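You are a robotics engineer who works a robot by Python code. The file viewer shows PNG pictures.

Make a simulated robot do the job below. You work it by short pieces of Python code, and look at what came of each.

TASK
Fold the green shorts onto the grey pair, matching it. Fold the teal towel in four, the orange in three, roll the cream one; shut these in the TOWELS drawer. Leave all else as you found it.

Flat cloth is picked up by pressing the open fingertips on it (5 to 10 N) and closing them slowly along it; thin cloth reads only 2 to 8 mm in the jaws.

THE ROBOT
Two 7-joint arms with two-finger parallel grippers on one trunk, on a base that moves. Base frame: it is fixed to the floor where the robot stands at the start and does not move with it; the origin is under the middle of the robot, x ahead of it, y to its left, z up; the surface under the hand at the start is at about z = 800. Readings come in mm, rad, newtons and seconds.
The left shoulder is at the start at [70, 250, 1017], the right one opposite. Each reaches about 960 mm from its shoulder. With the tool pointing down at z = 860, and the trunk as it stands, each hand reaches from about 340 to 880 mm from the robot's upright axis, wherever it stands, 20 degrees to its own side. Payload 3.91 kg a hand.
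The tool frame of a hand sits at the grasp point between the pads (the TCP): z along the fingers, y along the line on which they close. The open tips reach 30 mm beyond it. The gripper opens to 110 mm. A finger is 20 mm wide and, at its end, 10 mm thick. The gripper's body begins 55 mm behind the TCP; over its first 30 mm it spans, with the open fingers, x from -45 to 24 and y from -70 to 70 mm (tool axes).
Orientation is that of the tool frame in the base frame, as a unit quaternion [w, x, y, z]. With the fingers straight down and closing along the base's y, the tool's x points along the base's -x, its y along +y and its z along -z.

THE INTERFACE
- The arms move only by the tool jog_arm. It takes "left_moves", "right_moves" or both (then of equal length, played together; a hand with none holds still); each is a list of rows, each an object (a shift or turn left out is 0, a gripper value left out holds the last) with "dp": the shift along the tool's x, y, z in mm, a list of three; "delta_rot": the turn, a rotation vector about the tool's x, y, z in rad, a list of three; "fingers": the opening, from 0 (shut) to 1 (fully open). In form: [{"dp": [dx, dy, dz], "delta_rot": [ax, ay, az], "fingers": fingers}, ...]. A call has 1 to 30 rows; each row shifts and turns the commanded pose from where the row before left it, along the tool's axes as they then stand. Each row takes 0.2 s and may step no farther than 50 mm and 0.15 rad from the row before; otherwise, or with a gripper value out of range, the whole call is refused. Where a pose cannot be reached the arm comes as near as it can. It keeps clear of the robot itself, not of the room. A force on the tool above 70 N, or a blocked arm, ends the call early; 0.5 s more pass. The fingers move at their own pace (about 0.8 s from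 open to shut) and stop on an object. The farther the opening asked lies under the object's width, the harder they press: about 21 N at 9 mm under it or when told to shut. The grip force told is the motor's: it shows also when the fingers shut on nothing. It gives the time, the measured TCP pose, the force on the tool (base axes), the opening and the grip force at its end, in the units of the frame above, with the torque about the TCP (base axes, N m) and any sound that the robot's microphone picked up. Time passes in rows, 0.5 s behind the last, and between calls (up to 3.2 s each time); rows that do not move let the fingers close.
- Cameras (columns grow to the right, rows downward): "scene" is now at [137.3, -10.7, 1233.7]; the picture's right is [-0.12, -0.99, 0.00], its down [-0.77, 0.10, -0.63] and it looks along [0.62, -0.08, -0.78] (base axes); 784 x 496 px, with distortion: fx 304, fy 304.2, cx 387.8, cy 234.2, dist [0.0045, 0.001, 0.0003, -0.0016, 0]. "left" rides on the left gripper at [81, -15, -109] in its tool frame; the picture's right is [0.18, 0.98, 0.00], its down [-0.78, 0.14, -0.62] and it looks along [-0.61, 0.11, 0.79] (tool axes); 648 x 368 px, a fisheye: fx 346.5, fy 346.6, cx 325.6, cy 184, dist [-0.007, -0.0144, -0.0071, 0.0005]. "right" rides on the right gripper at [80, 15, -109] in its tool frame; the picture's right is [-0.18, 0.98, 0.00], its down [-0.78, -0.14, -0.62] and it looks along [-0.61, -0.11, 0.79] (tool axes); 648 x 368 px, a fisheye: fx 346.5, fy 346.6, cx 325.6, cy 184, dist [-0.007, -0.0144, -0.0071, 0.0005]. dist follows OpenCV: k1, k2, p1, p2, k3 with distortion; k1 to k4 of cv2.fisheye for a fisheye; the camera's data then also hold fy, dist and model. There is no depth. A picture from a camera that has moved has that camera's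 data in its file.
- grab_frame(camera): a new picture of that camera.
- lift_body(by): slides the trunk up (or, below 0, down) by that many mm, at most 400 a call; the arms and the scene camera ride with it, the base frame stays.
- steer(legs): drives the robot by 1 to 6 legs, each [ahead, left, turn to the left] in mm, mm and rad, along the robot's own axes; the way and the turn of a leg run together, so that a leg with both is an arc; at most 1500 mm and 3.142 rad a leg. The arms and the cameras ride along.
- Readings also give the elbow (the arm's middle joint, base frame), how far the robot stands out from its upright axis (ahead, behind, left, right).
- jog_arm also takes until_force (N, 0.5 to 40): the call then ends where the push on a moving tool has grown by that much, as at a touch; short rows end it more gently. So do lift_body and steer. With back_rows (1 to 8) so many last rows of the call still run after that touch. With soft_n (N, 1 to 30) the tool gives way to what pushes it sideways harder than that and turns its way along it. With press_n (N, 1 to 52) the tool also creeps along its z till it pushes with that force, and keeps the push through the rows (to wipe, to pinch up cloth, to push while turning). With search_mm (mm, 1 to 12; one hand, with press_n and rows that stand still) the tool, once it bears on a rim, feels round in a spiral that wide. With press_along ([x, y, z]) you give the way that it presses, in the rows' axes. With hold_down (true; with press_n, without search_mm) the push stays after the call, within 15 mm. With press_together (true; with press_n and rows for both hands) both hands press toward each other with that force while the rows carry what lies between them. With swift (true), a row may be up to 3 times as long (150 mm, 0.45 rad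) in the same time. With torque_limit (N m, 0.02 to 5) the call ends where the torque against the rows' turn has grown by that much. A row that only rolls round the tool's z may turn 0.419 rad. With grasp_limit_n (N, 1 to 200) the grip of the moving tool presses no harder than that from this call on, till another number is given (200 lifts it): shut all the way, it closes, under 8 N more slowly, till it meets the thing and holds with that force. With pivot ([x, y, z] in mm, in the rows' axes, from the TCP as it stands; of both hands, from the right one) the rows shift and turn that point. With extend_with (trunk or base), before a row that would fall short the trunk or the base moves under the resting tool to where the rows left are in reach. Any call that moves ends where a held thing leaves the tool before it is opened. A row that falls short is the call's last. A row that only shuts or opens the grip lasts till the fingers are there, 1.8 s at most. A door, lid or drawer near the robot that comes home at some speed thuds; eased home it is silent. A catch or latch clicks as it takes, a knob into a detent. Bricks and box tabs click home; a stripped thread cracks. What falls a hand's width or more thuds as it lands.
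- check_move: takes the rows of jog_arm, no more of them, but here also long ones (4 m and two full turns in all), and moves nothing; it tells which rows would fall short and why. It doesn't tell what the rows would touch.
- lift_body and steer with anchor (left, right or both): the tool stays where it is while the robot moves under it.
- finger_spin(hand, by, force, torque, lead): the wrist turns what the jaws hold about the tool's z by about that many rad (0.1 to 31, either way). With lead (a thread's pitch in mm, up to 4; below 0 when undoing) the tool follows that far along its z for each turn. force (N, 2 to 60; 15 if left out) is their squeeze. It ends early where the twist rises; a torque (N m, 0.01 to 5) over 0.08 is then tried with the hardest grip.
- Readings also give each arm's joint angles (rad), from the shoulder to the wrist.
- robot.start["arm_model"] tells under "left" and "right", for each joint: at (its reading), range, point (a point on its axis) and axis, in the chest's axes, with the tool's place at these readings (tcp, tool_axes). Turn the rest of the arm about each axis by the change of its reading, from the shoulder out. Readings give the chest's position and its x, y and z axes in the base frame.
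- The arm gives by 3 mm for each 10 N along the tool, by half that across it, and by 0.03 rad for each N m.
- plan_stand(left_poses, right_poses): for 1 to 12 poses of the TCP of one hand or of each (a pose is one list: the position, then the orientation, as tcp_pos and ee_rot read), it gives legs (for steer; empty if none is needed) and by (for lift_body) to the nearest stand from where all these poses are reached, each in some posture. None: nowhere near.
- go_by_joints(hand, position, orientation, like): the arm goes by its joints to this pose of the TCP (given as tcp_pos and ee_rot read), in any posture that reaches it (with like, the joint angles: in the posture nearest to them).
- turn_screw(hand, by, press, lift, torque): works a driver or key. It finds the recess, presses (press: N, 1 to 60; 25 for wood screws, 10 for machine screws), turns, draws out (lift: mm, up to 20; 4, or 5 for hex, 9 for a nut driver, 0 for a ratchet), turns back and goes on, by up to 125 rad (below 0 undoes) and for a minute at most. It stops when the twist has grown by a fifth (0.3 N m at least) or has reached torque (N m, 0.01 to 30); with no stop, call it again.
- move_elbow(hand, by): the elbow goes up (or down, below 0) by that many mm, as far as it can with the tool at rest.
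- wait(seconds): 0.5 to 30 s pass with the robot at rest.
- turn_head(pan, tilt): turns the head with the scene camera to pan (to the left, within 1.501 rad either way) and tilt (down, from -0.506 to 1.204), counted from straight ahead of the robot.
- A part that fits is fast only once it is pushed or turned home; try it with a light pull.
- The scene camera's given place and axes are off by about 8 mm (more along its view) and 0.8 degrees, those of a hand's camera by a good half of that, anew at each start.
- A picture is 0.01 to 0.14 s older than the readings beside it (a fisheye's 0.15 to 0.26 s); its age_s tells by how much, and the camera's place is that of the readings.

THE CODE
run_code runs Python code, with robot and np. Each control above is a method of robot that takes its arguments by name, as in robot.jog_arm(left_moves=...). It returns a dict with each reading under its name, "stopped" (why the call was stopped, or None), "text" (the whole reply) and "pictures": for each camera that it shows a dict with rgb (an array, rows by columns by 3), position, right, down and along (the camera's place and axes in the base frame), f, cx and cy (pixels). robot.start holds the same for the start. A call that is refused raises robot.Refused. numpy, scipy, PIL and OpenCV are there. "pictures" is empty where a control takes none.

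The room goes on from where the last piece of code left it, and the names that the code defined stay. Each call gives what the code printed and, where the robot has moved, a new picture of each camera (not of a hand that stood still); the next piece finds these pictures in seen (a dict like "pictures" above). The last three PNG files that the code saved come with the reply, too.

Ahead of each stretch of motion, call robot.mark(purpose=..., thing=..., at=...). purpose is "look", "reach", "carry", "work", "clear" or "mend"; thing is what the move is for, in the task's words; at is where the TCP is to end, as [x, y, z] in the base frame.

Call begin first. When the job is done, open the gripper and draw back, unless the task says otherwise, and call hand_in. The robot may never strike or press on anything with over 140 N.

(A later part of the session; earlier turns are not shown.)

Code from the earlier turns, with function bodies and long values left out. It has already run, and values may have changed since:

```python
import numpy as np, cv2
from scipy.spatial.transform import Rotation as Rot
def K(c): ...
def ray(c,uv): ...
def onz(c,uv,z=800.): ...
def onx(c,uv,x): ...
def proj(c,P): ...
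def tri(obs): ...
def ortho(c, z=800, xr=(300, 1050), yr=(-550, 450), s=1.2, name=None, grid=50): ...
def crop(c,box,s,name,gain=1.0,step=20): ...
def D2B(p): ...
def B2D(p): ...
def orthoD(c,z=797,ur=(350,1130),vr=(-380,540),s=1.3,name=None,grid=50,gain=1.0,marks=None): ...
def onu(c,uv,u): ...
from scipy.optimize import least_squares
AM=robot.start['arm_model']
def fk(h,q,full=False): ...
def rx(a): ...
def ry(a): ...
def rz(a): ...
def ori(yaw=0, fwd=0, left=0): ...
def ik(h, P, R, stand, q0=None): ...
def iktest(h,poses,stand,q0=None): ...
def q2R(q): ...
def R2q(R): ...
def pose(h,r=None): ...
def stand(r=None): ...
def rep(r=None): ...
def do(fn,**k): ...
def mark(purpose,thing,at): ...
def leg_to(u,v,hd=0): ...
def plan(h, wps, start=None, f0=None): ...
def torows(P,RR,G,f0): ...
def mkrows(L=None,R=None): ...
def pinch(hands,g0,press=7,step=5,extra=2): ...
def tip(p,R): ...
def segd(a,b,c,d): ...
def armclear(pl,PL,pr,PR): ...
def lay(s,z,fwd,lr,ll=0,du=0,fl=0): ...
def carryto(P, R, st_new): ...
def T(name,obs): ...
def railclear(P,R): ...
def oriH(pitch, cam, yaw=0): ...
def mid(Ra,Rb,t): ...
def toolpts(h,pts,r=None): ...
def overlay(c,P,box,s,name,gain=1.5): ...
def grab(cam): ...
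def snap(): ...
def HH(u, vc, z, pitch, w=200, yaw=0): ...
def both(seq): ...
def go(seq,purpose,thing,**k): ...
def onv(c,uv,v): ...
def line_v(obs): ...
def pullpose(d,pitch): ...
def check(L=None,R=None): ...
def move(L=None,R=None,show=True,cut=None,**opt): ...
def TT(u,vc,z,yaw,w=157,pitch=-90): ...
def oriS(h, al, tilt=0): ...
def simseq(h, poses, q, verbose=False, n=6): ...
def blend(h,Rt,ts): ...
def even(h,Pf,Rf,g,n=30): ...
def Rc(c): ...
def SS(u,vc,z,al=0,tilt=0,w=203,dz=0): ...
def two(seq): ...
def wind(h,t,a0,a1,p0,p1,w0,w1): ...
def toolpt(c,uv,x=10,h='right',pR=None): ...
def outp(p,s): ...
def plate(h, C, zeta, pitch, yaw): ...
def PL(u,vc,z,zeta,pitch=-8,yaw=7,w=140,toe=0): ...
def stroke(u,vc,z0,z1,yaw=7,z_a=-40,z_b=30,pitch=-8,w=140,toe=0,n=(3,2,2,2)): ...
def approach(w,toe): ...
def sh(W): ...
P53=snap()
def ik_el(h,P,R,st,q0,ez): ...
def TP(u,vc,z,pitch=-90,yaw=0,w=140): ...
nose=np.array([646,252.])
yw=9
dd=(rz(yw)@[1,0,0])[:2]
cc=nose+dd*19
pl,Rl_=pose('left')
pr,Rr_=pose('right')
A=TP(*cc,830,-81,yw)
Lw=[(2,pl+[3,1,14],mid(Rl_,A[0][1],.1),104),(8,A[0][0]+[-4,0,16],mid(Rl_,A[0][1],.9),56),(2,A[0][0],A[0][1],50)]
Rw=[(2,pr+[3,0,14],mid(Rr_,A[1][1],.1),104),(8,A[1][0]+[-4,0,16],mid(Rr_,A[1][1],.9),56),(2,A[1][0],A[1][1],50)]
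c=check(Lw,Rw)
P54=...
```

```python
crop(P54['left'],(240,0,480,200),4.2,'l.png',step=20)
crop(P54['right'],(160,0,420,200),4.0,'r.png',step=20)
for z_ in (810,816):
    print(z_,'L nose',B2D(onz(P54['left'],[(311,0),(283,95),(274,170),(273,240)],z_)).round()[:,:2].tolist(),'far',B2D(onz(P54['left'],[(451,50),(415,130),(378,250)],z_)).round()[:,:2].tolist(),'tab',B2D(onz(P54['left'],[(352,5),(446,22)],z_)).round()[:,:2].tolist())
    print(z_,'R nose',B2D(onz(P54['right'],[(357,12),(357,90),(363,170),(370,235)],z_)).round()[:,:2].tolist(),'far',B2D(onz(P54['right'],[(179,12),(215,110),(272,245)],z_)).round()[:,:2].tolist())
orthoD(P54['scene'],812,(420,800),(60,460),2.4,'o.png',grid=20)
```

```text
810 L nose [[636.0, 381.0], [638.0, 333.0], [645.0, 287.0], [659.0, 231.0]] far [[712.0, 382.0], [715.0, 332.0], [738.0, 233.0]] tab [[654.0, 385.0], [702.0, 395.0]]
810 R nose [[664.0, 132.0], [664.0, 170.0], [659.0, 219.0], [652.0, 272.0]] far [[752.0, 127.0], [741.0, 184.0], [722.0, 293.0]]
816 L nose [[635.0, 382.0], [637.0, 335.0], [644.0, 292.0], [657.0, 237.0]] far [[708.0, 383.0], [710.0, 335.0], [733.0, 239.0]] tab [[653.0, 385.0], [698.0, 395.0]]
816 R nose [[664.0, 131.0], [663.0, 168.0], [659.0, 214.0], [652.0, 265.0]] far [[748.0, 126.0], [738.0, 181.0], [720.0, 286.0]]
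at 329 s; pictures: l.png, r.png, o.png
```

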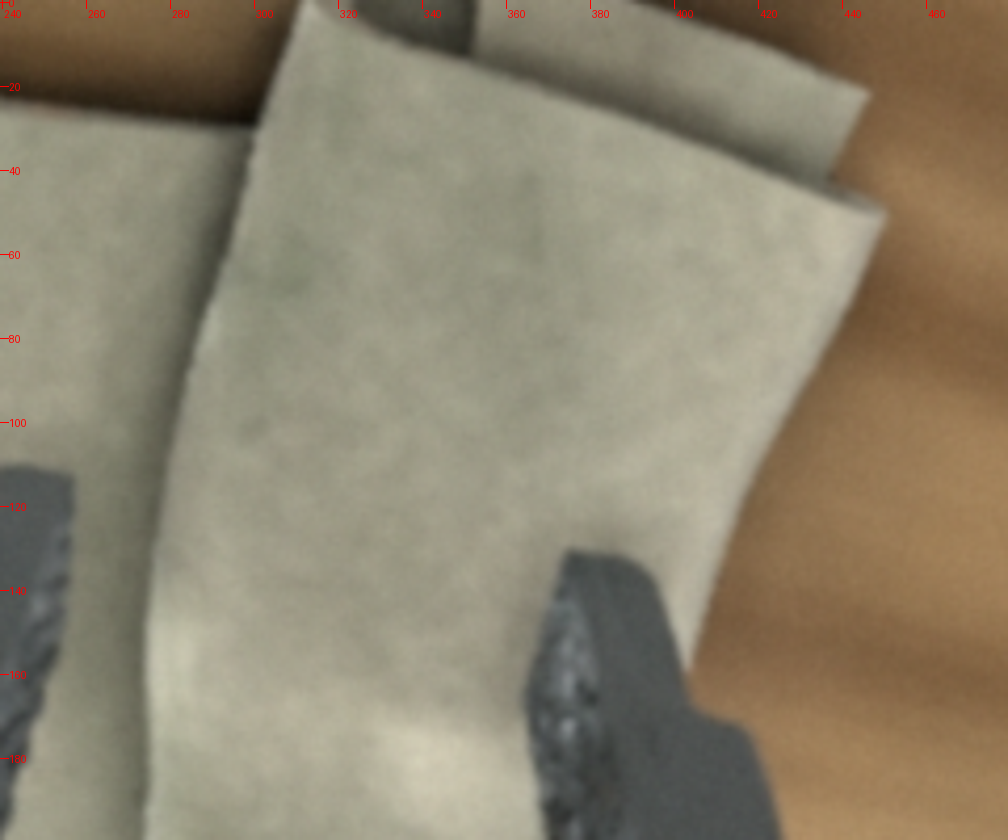

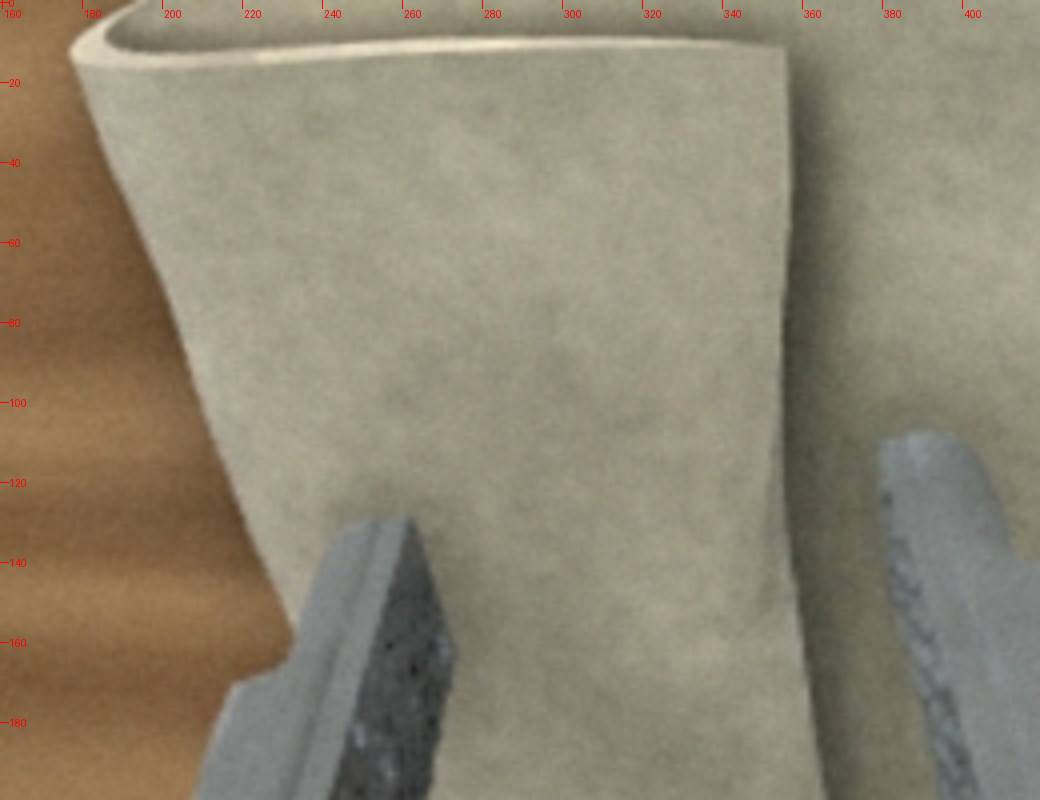

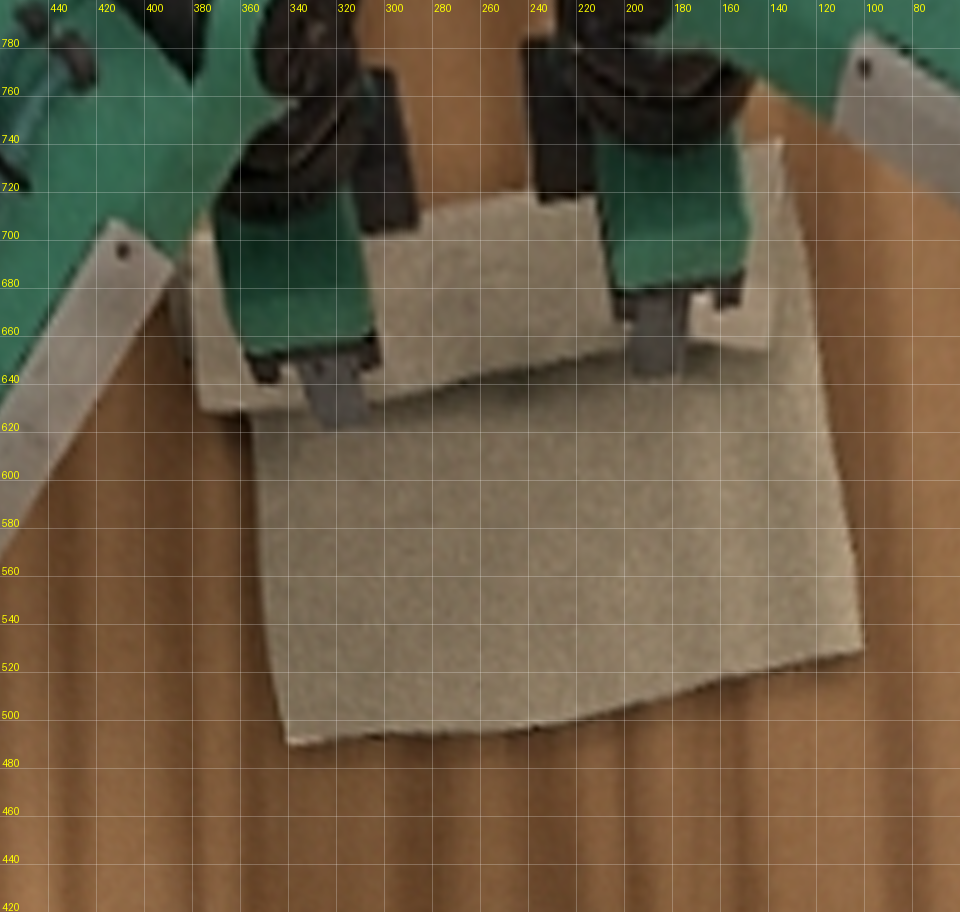

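```python
d3=np.r_[dd,0]
A1=TP(*(cc+dd*4),809,-81,yw)
mark('mend','cream towel',A1[1][0])
r=move([(6,A1[0][0],A1[0][1],50)],[(6,A1[1][0],A1[1][1],50)],until_force=5.0)
P55=snap()
```

```text
t 331.0 stopped: None stand [  58.2  213.7   -0.1 1246.6]
  left [653.2 324.5 839.8] z 0.15 0.03 -0.99 y 0.98 0.15 0.16 F [-0.1 -1.3  3.1] gap 50.1 gf 0.5 q 0.58 0.28 -0.73 1.64 0.47 -1.79 -0.68 elb [356. 559. 930.]
  right [674.4 185.2 839.6] z 0.16 0.02 -0.99 y -0.98 -0.15 -0.16 F [-0.1  0.6  1.5] gap 50.4 gf 0.1 q 0.94 0.29 -1.24 1.47 0.83 -1.52 -0.67 elb [ 446. -134. 1022.]
  >> left joints allow a turn about the tool's z of: [2.793, -2.269]
  >> right joints allow a turn about the tool's z of: [4.014, -2.443]
at 331 s; pictures: scene, right, left
```

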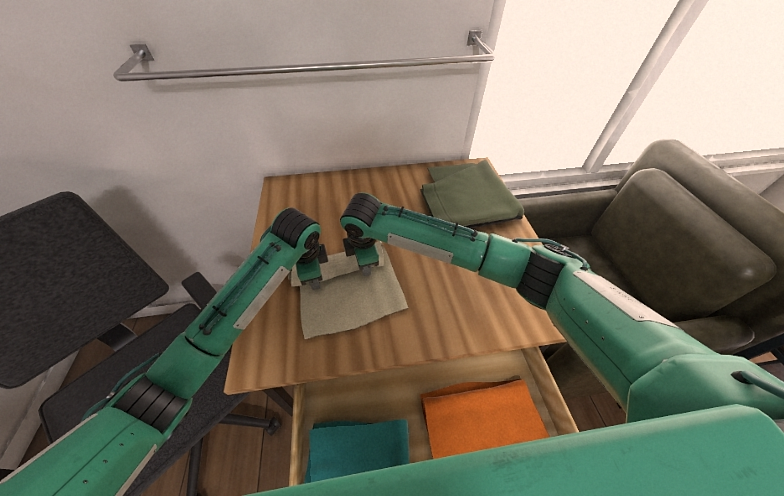

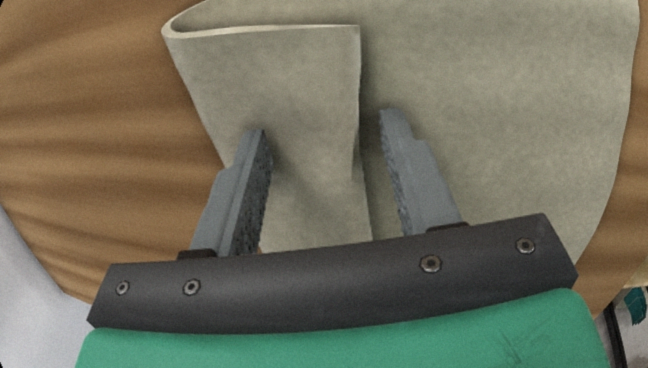

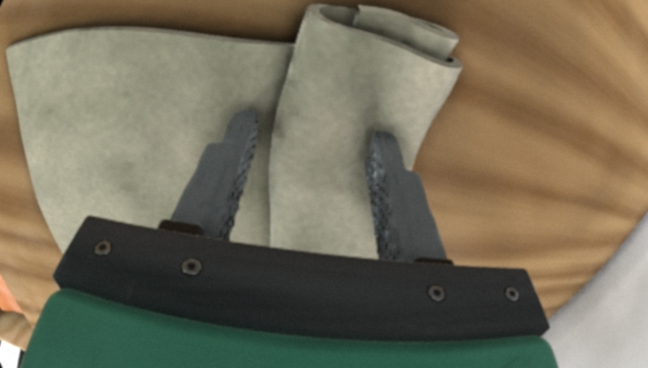

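```python
pl,Rl_=pose('left');pr,Rr_=pose('right')
Lw=[(7,pl-4*d3+[0,0,1.5],None,15),(2,pl-4*d3+[0,0,2.5],None,0),(2,None,None,0)]
Rw=[(2,pr-1*d3+[0,0,-1.2],None,40),(5,pr-4*d3+[0,0,0],None,15),(2,pr-4*d3+[0,0,1],None,0),(2,None,None,0)]
r=move(Lw,Rw)
P56=snap()
```

```text
t 334.6 stopped: None stand [  58.2  213.7   -0.1 1246.5]
  left [649.8 324.7 843.3] z 0.16 0.03 -0.99 y 0.97 0.16 0.16 F [-0.2 -0.1  5.6] gap 7.8 gf 17.9 q 0.58 0.28 -0.73 1.66 0.47 -1.80 -0.67 elb [354. 560. 930.]
  right [670.3 184.8 841.6] z 0.16 0.02 -0.99 y -0.98 -0.15 -0.16 F [1.2 0.7 3.3] gap 10.9 gf 19.4 q 0.94 0.29 -1.24 1.49 0.83 -1.53 -0.65 elb [ 446. -136. 1022.]
  >> left joints allow a turn about the tool's z of: [2.793, -2.269]
  >> right joints allow a turn about the tool's z of: [3.84, -2.443]
at 335 s; pictures: scene, right, left
```

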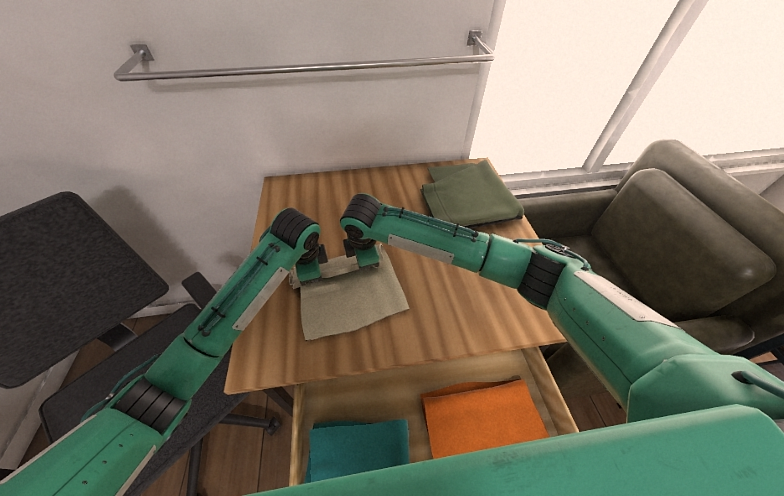

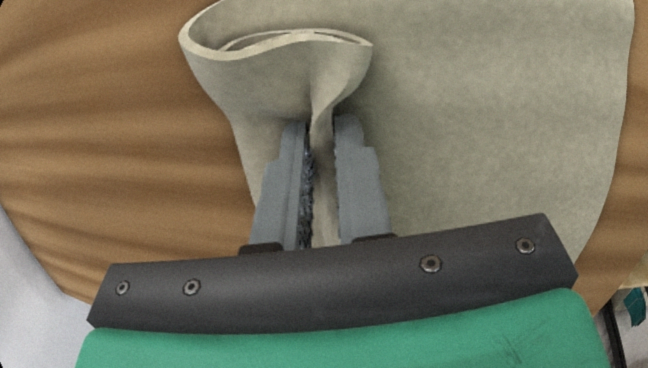

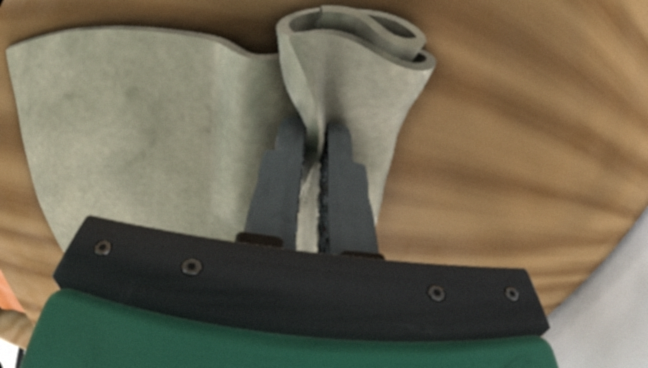

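```python
seq=[(3,TP(668,258,850,-82,9,142),0),(3,TP(700,268,888,-85,7,142),0),(3,TP(752,286,878,-90,4,142),0),(3,TP(792,296,838,-95,2,142),0),(2,TP(801,298,820,-97,2,142),0)]
Lw,Rw=two(seq);c=check(Lw,Rw)
if 'every row' in c['text']:
    mark('mend','cream towel',Rw[-1][1]);move(Lw,Rw)
P57=snap()
crop(P57['scene'],(220,150,540,380),3.4,'s.png',step=20)
```

```text
check(14 rows): right hand would fall short: row 14 (row 14: joint 4 at its end (1 is at the shoulder); short by 7.0 mm and 0.017 rad; the last pose is in reach with the trunk moved by -50.0 mm; with extend_with the robot looks for a place from which the rows are in reach)
at 335 s; pictures: scene, s.png
```

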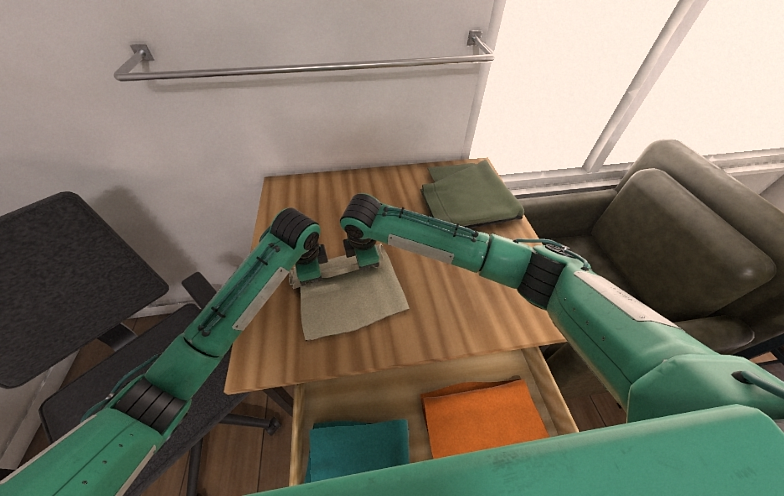

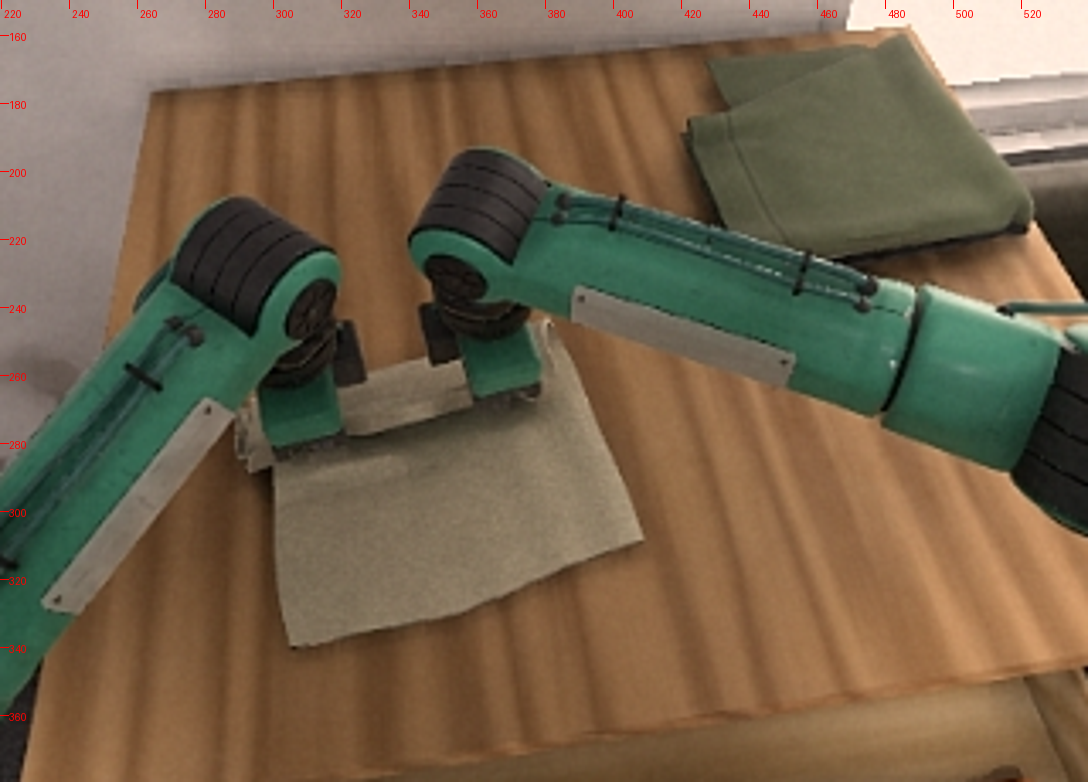

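```python
seq=[(3,TP(668,258,850,-81,9,142),0),(3,TP(700,268,888,-83,7,142),0),(3,TP(750,284,878,-85,4,142),0),(3,TP(787,293,838,-87,2,142),0),(2,TP(795,295,820,-88,2,142),0)]
Lw,Rw=two(seq);c=check(Lw,Rw)
if 'every row' in c['text']:
    mark('mend','cream towel',Rw[-1][1]);move(Lw,Rw)
P57=snap()
crop(P57['scene'],(220,150,540,380),3.4,'s.png',step=20)
```

```text
check(14 rows): every row is in reach
t 338.4 stopped: None stand [  58.2  213.7   -0.1 1246.5]
  left [791.4 365.2 847.2] z 0.03 0.01 -1.00 y 1.00 0.03 0.03 F [-0.3  0.   0.5] gap 6.7 gf 15.7 q 0.89 0.18 -0.70 1.03 0.61 -1.67 -1.07 elb [ 447.  523. 1010.]
  right [797.2 225.1 848.6] z 0.03 0.00 -1.00 y -1.00 -0.04 -0.03 F [ 0.4 -0.4  1.8] gap 9.8 gf 17.7 q 1.12 -0.06 -1.15 0.70 0.93 -1.46 -0.92 elb [ 491.    3. 1082.]
  >> left joints allow a turn about the tool's z of: [2.094, -4.538]
  >> right joints allow a turn about the tool's z of: [2.618, -2.094]
at 338 s; pictures: scene, right, left, s.png
```

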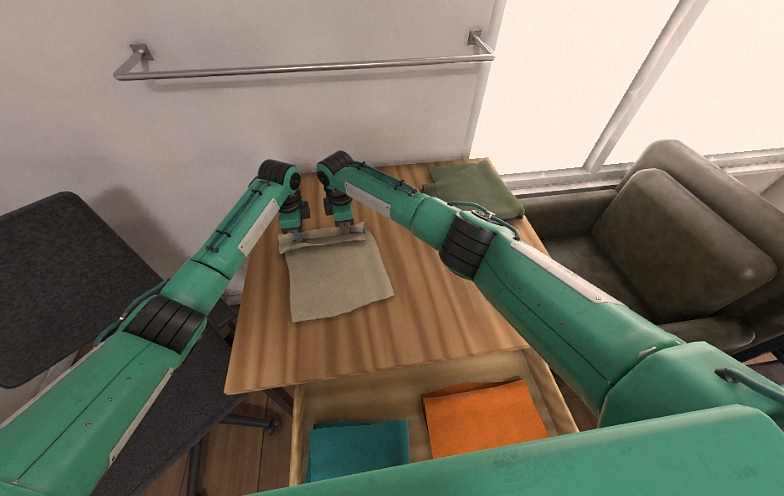

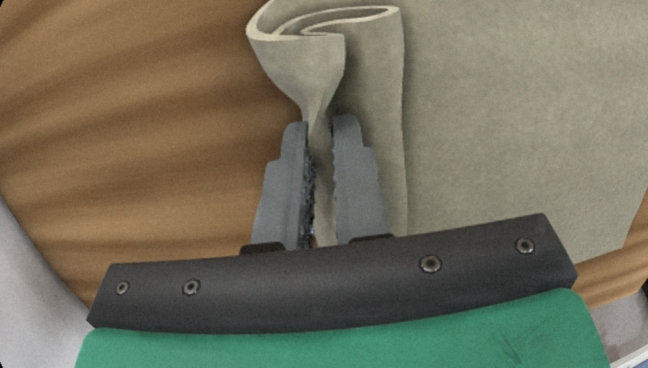

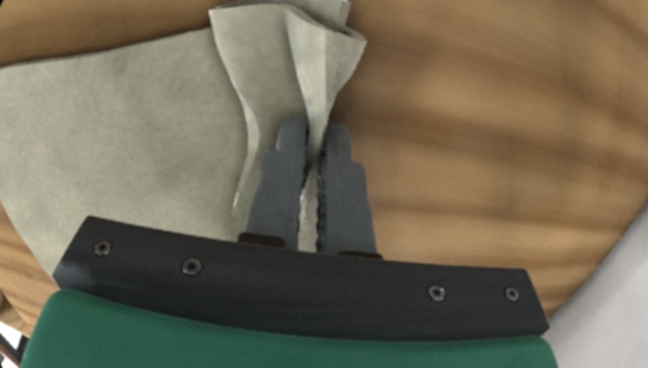

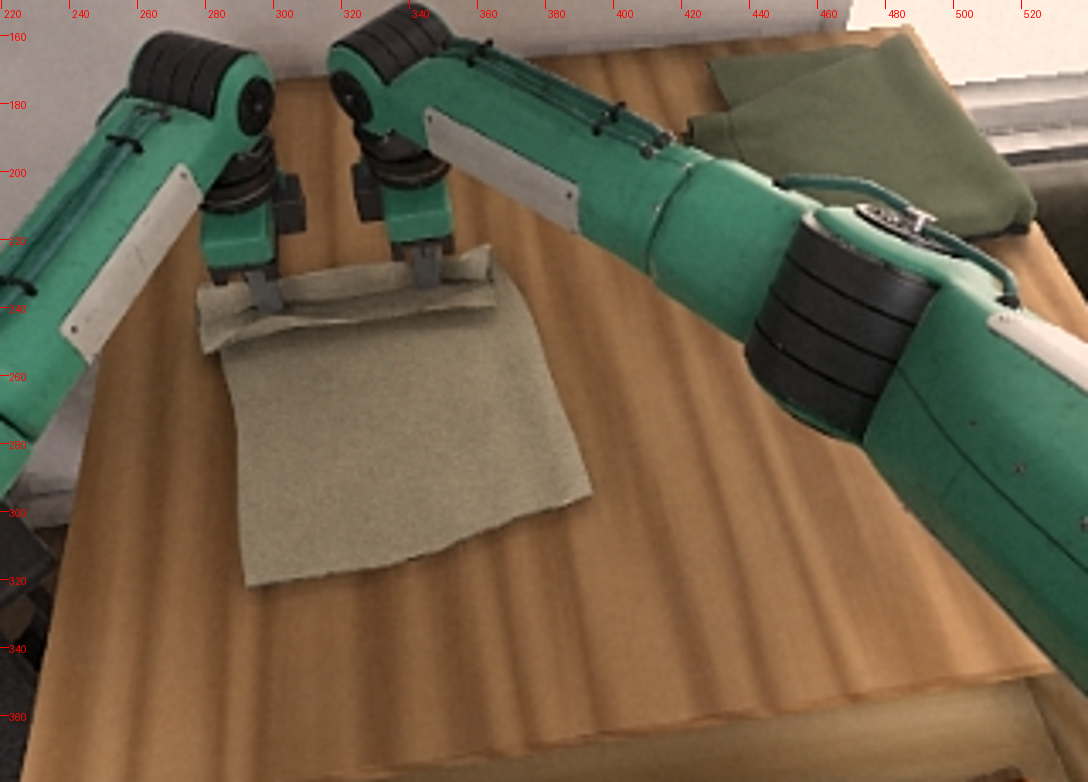

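```python
for z_ in (808,):
    print(z_,'L hook',B2D(onz(P57['left'],[(210,10),(235,85),(246,140),(232,228)],z_)).round()[:,:2].tolist())
    print(z_,'R hook',B2D(onz(P57['right'],[(400,8),(403,90),(405,170),(407,228)],z_)).round()[:,:2].tolist())
seq=[(2,TP(800,295,821,-88,2,142),26),(2,TP(799,295,842,-87,2,142),40),(4,TP(772,295,848,-84,2,142),44)]
Lw,Rw=two(seq);c=check(Lw,Rw)
if 'every row' in c['text']:
    mark('mend','cream towel',Rw[-1][1]);move(Lw,Rw)
P58=snap()
crop(P58['scene'],(220,150,540,380),3.4,'s.png',step=20)
```

```text
808 L hook [[739.0, 416.0], [754.0, 382.0], [762.0, 354.0], [757.0, 290.0]]
808 R hook [[760.0, 171.0], [761.0, 210.0], [761.0, 256.0], [759.0, 301.0]]
check(8 rows): every row is in reach
t 340.4 stopped: None stand [  58.2  213.7   -0.1 1246.5]
  left [766.7 366.3 877.9] z 0.11 0.00 -0.99 y 0.99 0.04 0.11 F [-0.   0.1 -0.5] gap 42.8 gf 0.0 q 0.83 0.25 -0.69 1.27 0.60 -1.73 -0.98 elb [429. 548. 994.]
  right [771.1 223.8 877.6] z 0.11 0.00 -0.99 y -0.99 -0.04 -0.11 F [ 0.4 -0.4  0.3] gap 42.6 gf 0.0 q 1.10 0.06 -1.19 1.01 0.92 -1.51 -0.75 elb [ 490.  -45. 1073.]
  >> left joints allow a turn about the tool's z of: [2.269, -3.665]
  >> right joints allow a turn about the tool's z of: [4.189, -2.269]
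at 340 s; pictures: scene, right, left, s.png
```

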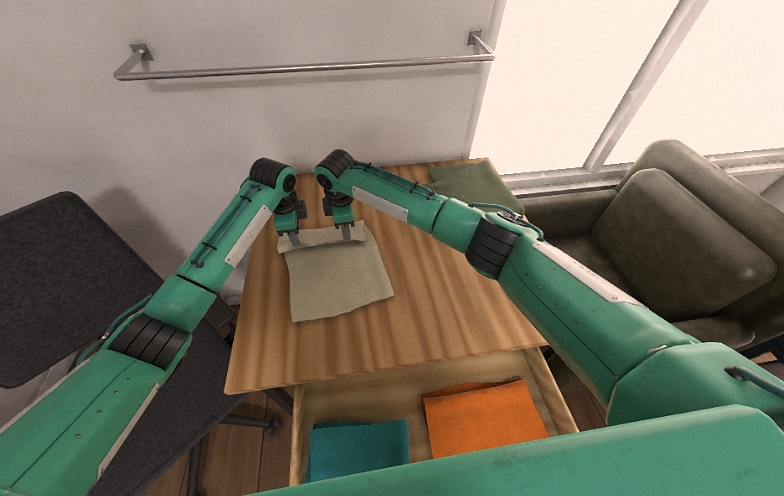

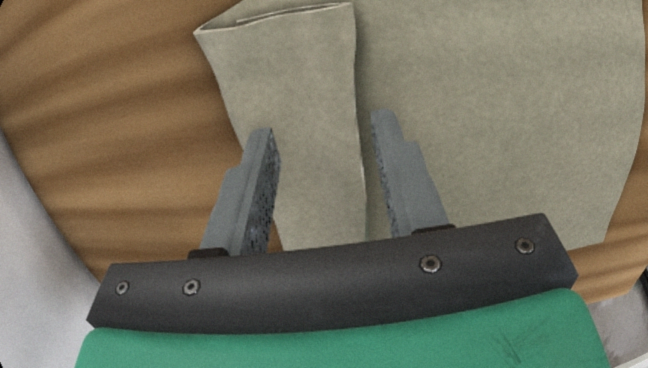

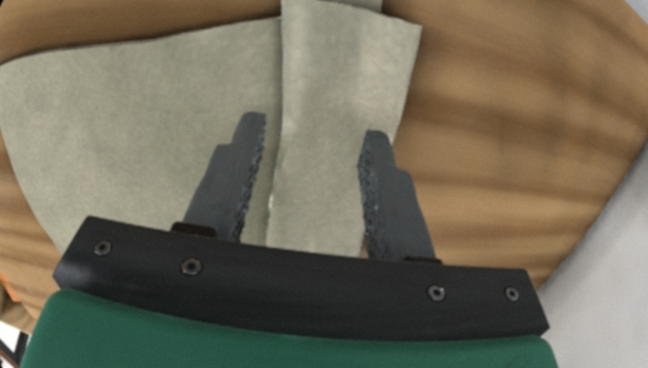

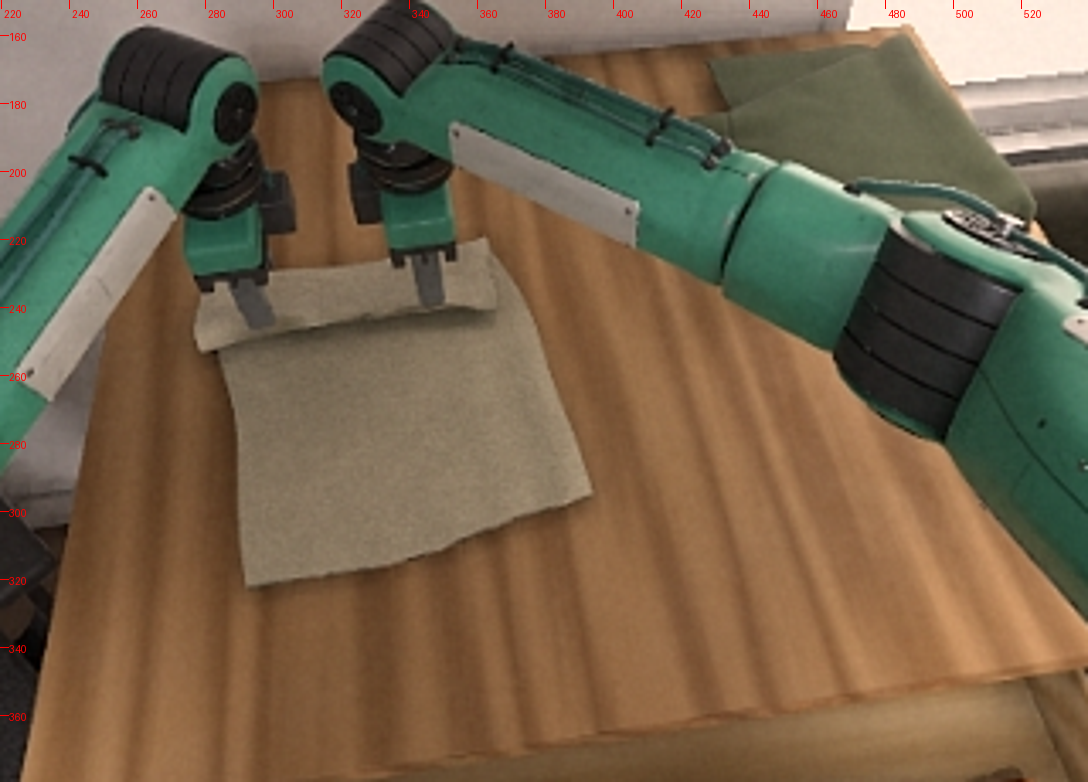

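```python
for z_ in (808,814):
    print(z_,'L hook',B2D(onz(P58['left'],[(281,2),(283,80),(275,170),(267,240)],z_)).round()[:,:2].tolist(),'nose',B2D(onz(P58['left'],[(421,26),(400,130),(364,245)],z_)).round()[:,:2].tolist(),'tabtip',B2D(onz(P58['left'],[(381,5)],z_)).round()[:,:2].tolist())
    print(z_,'R hook',B2D(onz(P58['right'],[(352,3),(355,90),(362,170),(367,235)],z_)).round()[:,:2].tolist(),'nose',B2D(onz(P58['right'],[(193,33),(235,130),(283,248)],z_)).round()[:,:2].tolist(),'tabtip',B2D(onz(P58['right'],[(238,21)],z_)).round()[:,:2].tolist())
orthoD(P58['scene'],808,(500,880),(100,500),2.4,'o.png',grid=20)
crop(P58['right'],(170,0,400,130),4.5,'r.png',step=20)
```

```text
808 L hook [[746.0, 419.0], [755.0, 377.0], [759.0, 317.0], [761.0, 251.0]] nose [[821.0, 423.0], [830.0, 358.0], [837.0, 253.0]] tabtip [[796.0, 428.0]]
808 R hook [[759.0, 169.0], [762.0, 218.0], [763.0, 272.0], [764.0, 332.0]] nose [[847.0, 171.0], [839.0, 236.0], [832.0, 346.0]] tabtip [[819.0, 170.0]]
814 L hook [[746.0, 420.0], [754.0, 380.0], [758.0, 321.0], [760.0, 257.0]] nose [[818.0, 424.0], [827.0, 361.0], [834.0, 260.0]] tabtip [[794.0, 429.0]]
814 R hook [[758.0, 168.0], [762.0, 215.0], [763.0, 268.0], [763.0, 326.0]] nose [[844.0, 170.0], [836.0, 233.0], [829.0, 339.0]] tabtip [[817.0, 169.0]]
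at 340 s; pictures: o.png, r.png
```

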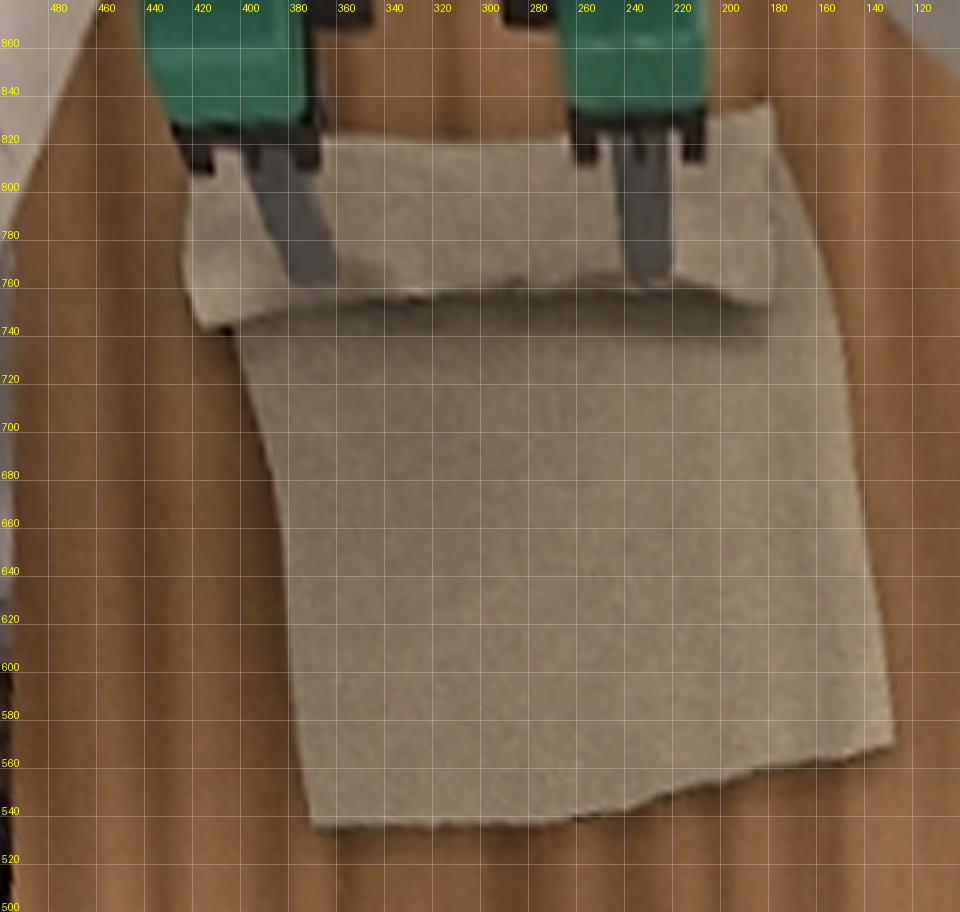

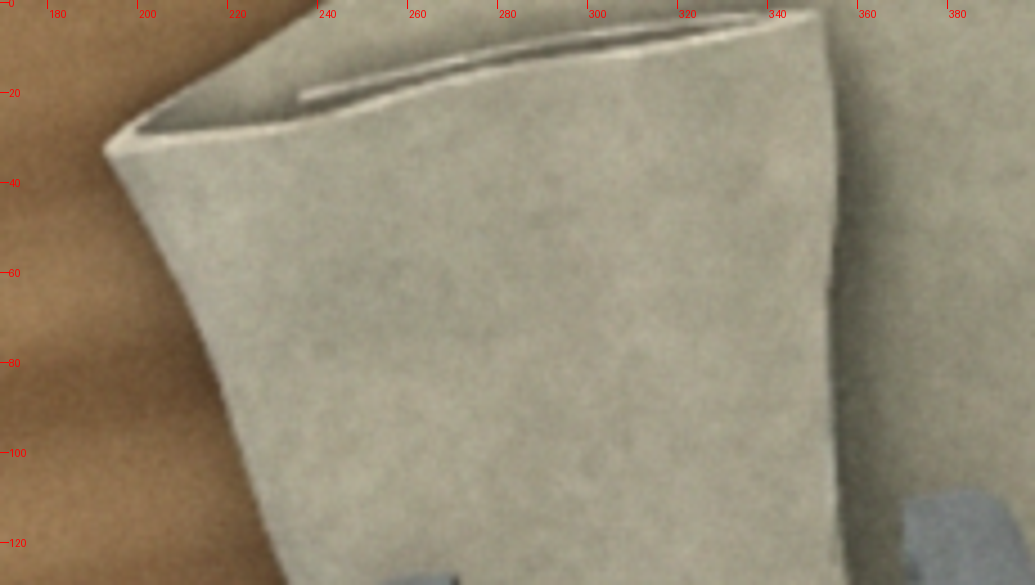

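```python
A1=TP(777.5,295,806.5,-84,2,142)
mark('mend','cream towel',A1[1][0])
r=move([(4,A1[0][0]+[0,0,10],A1[0][1],46),(4,A1[0][0],A1[0][1],46)],[(4,A1[1][0]+[0,0,10],A1[1][1],46),(4,A1[1][0]+[0,0,-0.8],A1[1][1],46)],until_force=6.0)
P59=snap()
```

```text
t 342.8 stopped: None stand [  58.2  213.7   -0.1 1246.6]
  left [771.5 366.  837.1] z 0.10 0.00 -0.99 y 0.99 0.03 0.10 F [ 0.2 -0.7  2.7] gap 45.9 gf 0.2 q 0.81 0.23 -0.70 1.18 0.59 -1.64 -1.01 elb [425. 541. 987.]
  right [776.8 224.2 836.4] z 0.11 0.01 -0.99 y -0.99 -0.03 -0.11 F [ 1.1 -0.4  3.4] gap 45.9 gf 0.5 q 1.07 0.03 -1.20 0.91 0.89 -1.43 -0.80 elb [ 483.  -32. 1061.]
  >> left joints allow a turn about the tool's z of: [2.094, -3.84]
  >> right joints allow a turn about the tool's z of: [4.189, -2.269]
at 343 s; pictures: scene, right, left
```

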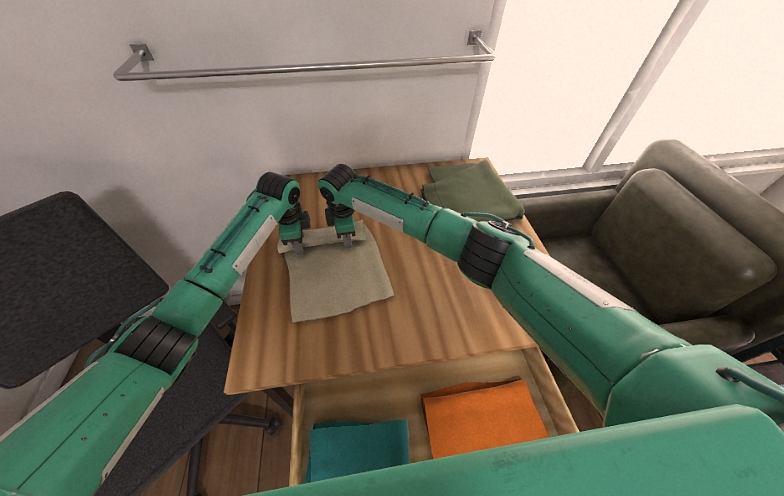

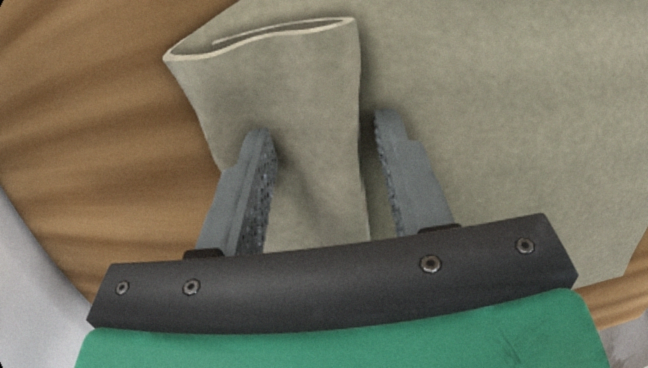

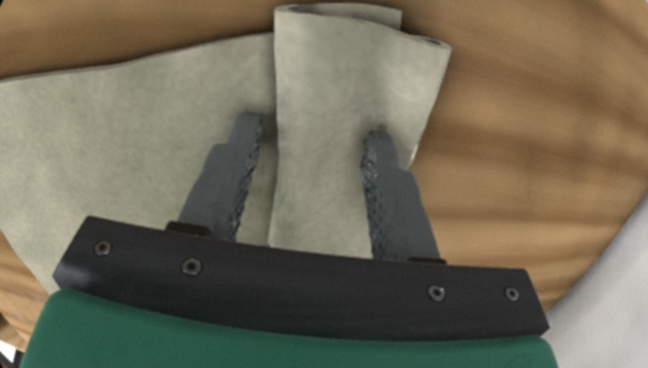

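```python
pl,Rl_=pose('left');pr,Rr_=pose('right')
Lw=[(6,pl+[0,0,1.2],None,15),(2,pl+[0,0,2.2],None,0),(2,None,None,0)]
Rw=[(6,pr+[0,0,1.2],None,15),(2,pr+[0,0,2.2],None,0),(2,None,None,0)]
r=move(Lw,Rw)
P60=snap()
```

```text
t 345.9 stopped: None stand [  58.2  213.7   -0.1 1246.6]
  left [771.8 365.8 839. ] z 0.10 -0.00 -1.00 y 0.99 0.03 0.10 F [-0.4 -0.8  2.6] gap 10.9 gf 19.4 q 0.81 0.23 -0.70 1.18 0.59 -1.64 -1.02 elb [425. 540. 988.]
  right [776.6 224.9 838.5] z 0.10 0.01 -0.99 y -0.99 -0.03 -0.10 F [0.7 0.1 3.2] gap 10.6 gf 19.2 q 1.07 0.02 -1.20 0.90 0.90 -1.44 -0.80 elb [ 484.  -30. 1062.]
  >> left joints allow a turn about the tool's z of: [2.094, -3.84]
  >> right joints allow a turn about the tool's z of: [4.189, -2.269]
at 346 s; pictures: scene, right, left
```

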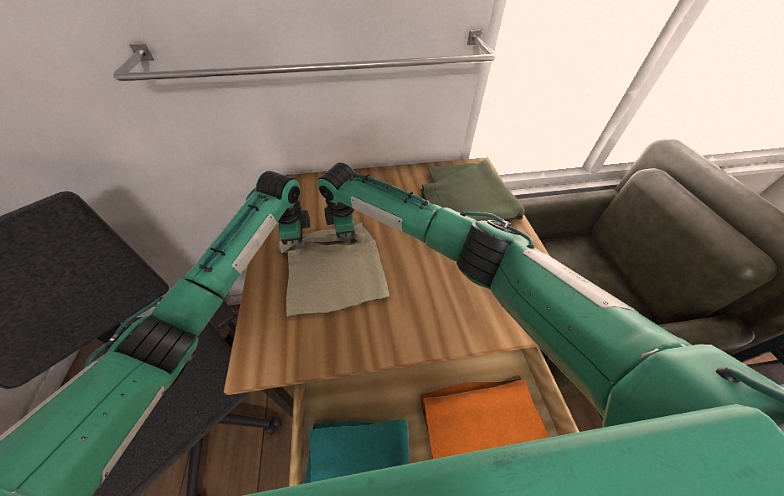

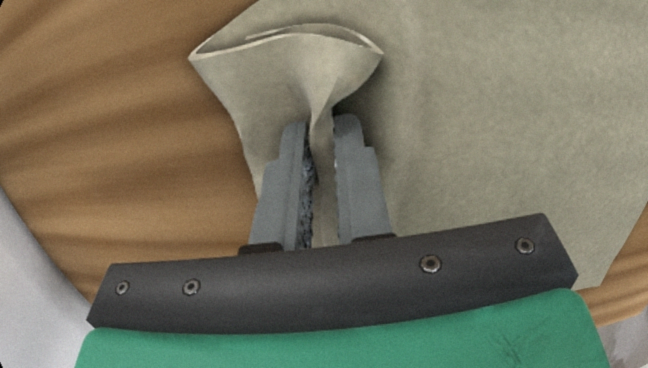

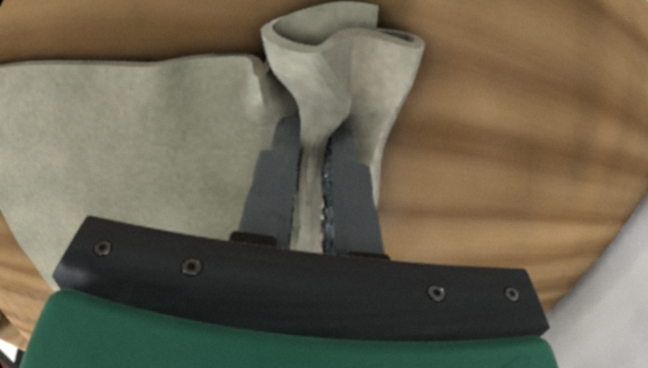

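```python
seq=[(3,TP(776,295,850,-82,2,142),0),(5,TP(762,290,940,-68,2,142),0)]
Lw,Rw=two(seq);c=check(Lw,Rw)
if 'every row' in c['text']:
    mark('work','roll the cream towel',Rw[-1][1]);move(Lw,Rw)
P61=snap()
crop(P61['scene'],(220,130,540,360),3.4,'s.png',step=20)
```

```text
check(8 rows): every row is in reach
t 348.0 stopped: None stand [  58.2  213.7   -0.1 1246.6]
  left [747.9 360.4 967.2] z 0.37 0.01 -0.93 y 0.93 0.03 0.37 F [-0.1 -2.  -0.8] gap 10.4 gf 18.1 q 0.81 0.33 -0.69 1.62 0.51 -1.75 -0.87 elb [418. 578. 994.]
  right [753.4 217.5 966.7] z 0.37 0.02 -0.93 y -0.93 -0.03 -0.37 F [0.3 1.7 0.6] gap 10.1 gf 18.0 q 1.14 0.20 -1.20 1.41 0.77 -1.55 -0.55 elb [ 491. -101. 1087.]
  >> left joints allow a turn about the tool's z of: [2.443, -2.793]
  >> right joints allow a turn about the tool's z of: [3.665, -2.618]
at 349 s; pictures: scene, right, left, s.png
```

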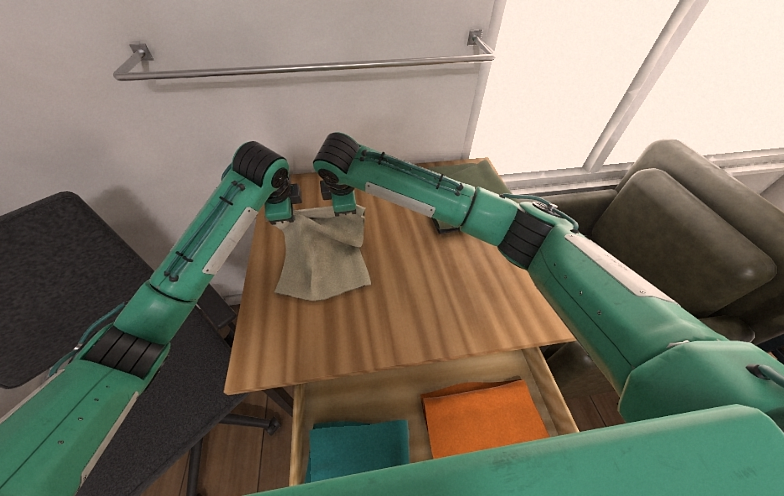

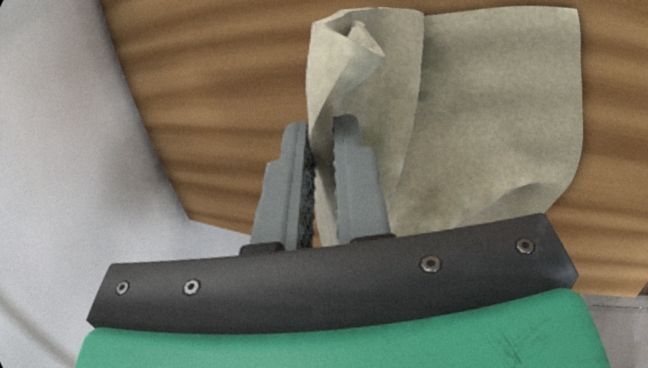

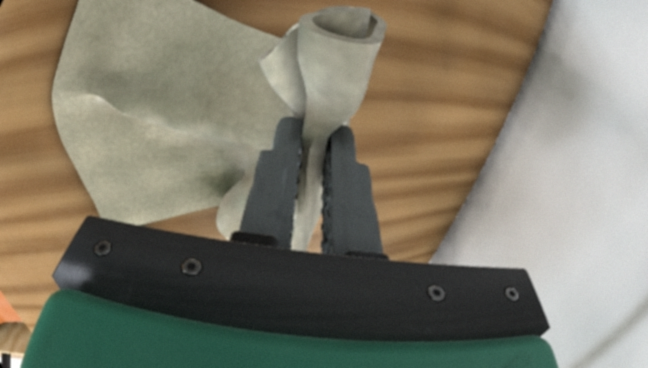

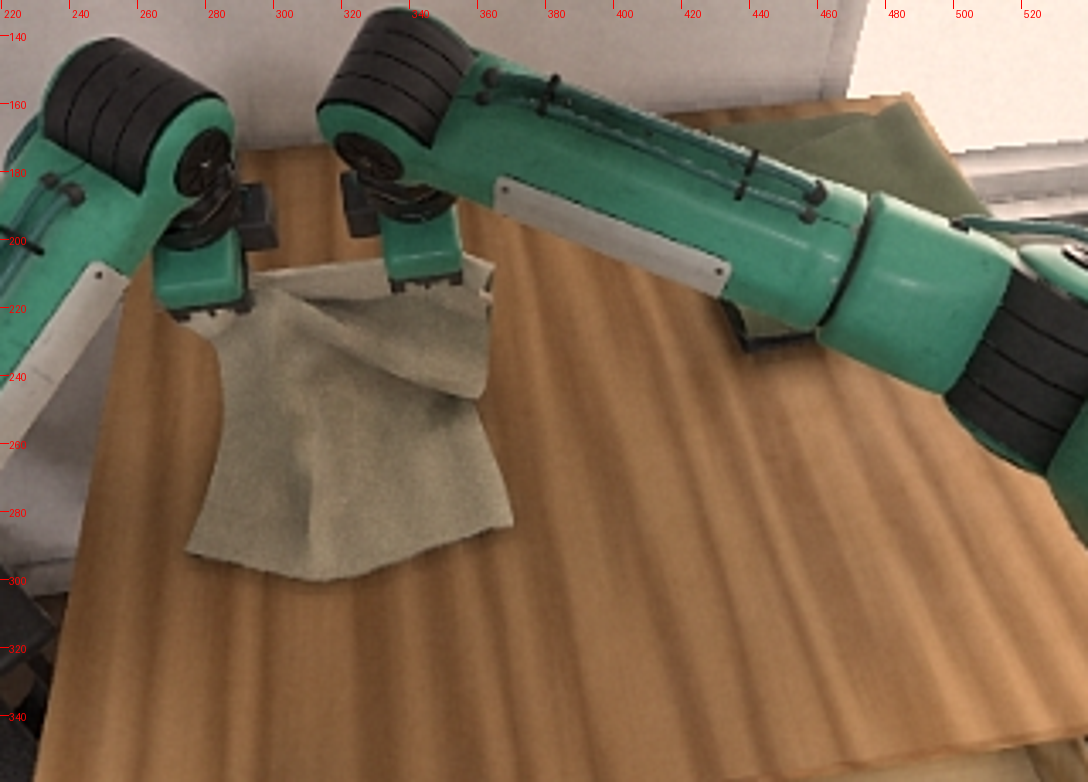

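```python
crop(P61['scene'],(255,190,385,310),8,'s.png',step=10,gain=1.15)
crop(P61['left'],(180,0,420,260),3.8,'l.png',step=20,gain=1.1)
crop(P61['right'],(270,0,470,260),3.8,'r.png',step=20,gain=1.1)
```

```text
at 349 s; pictures: s.png, l.png, r.png
```

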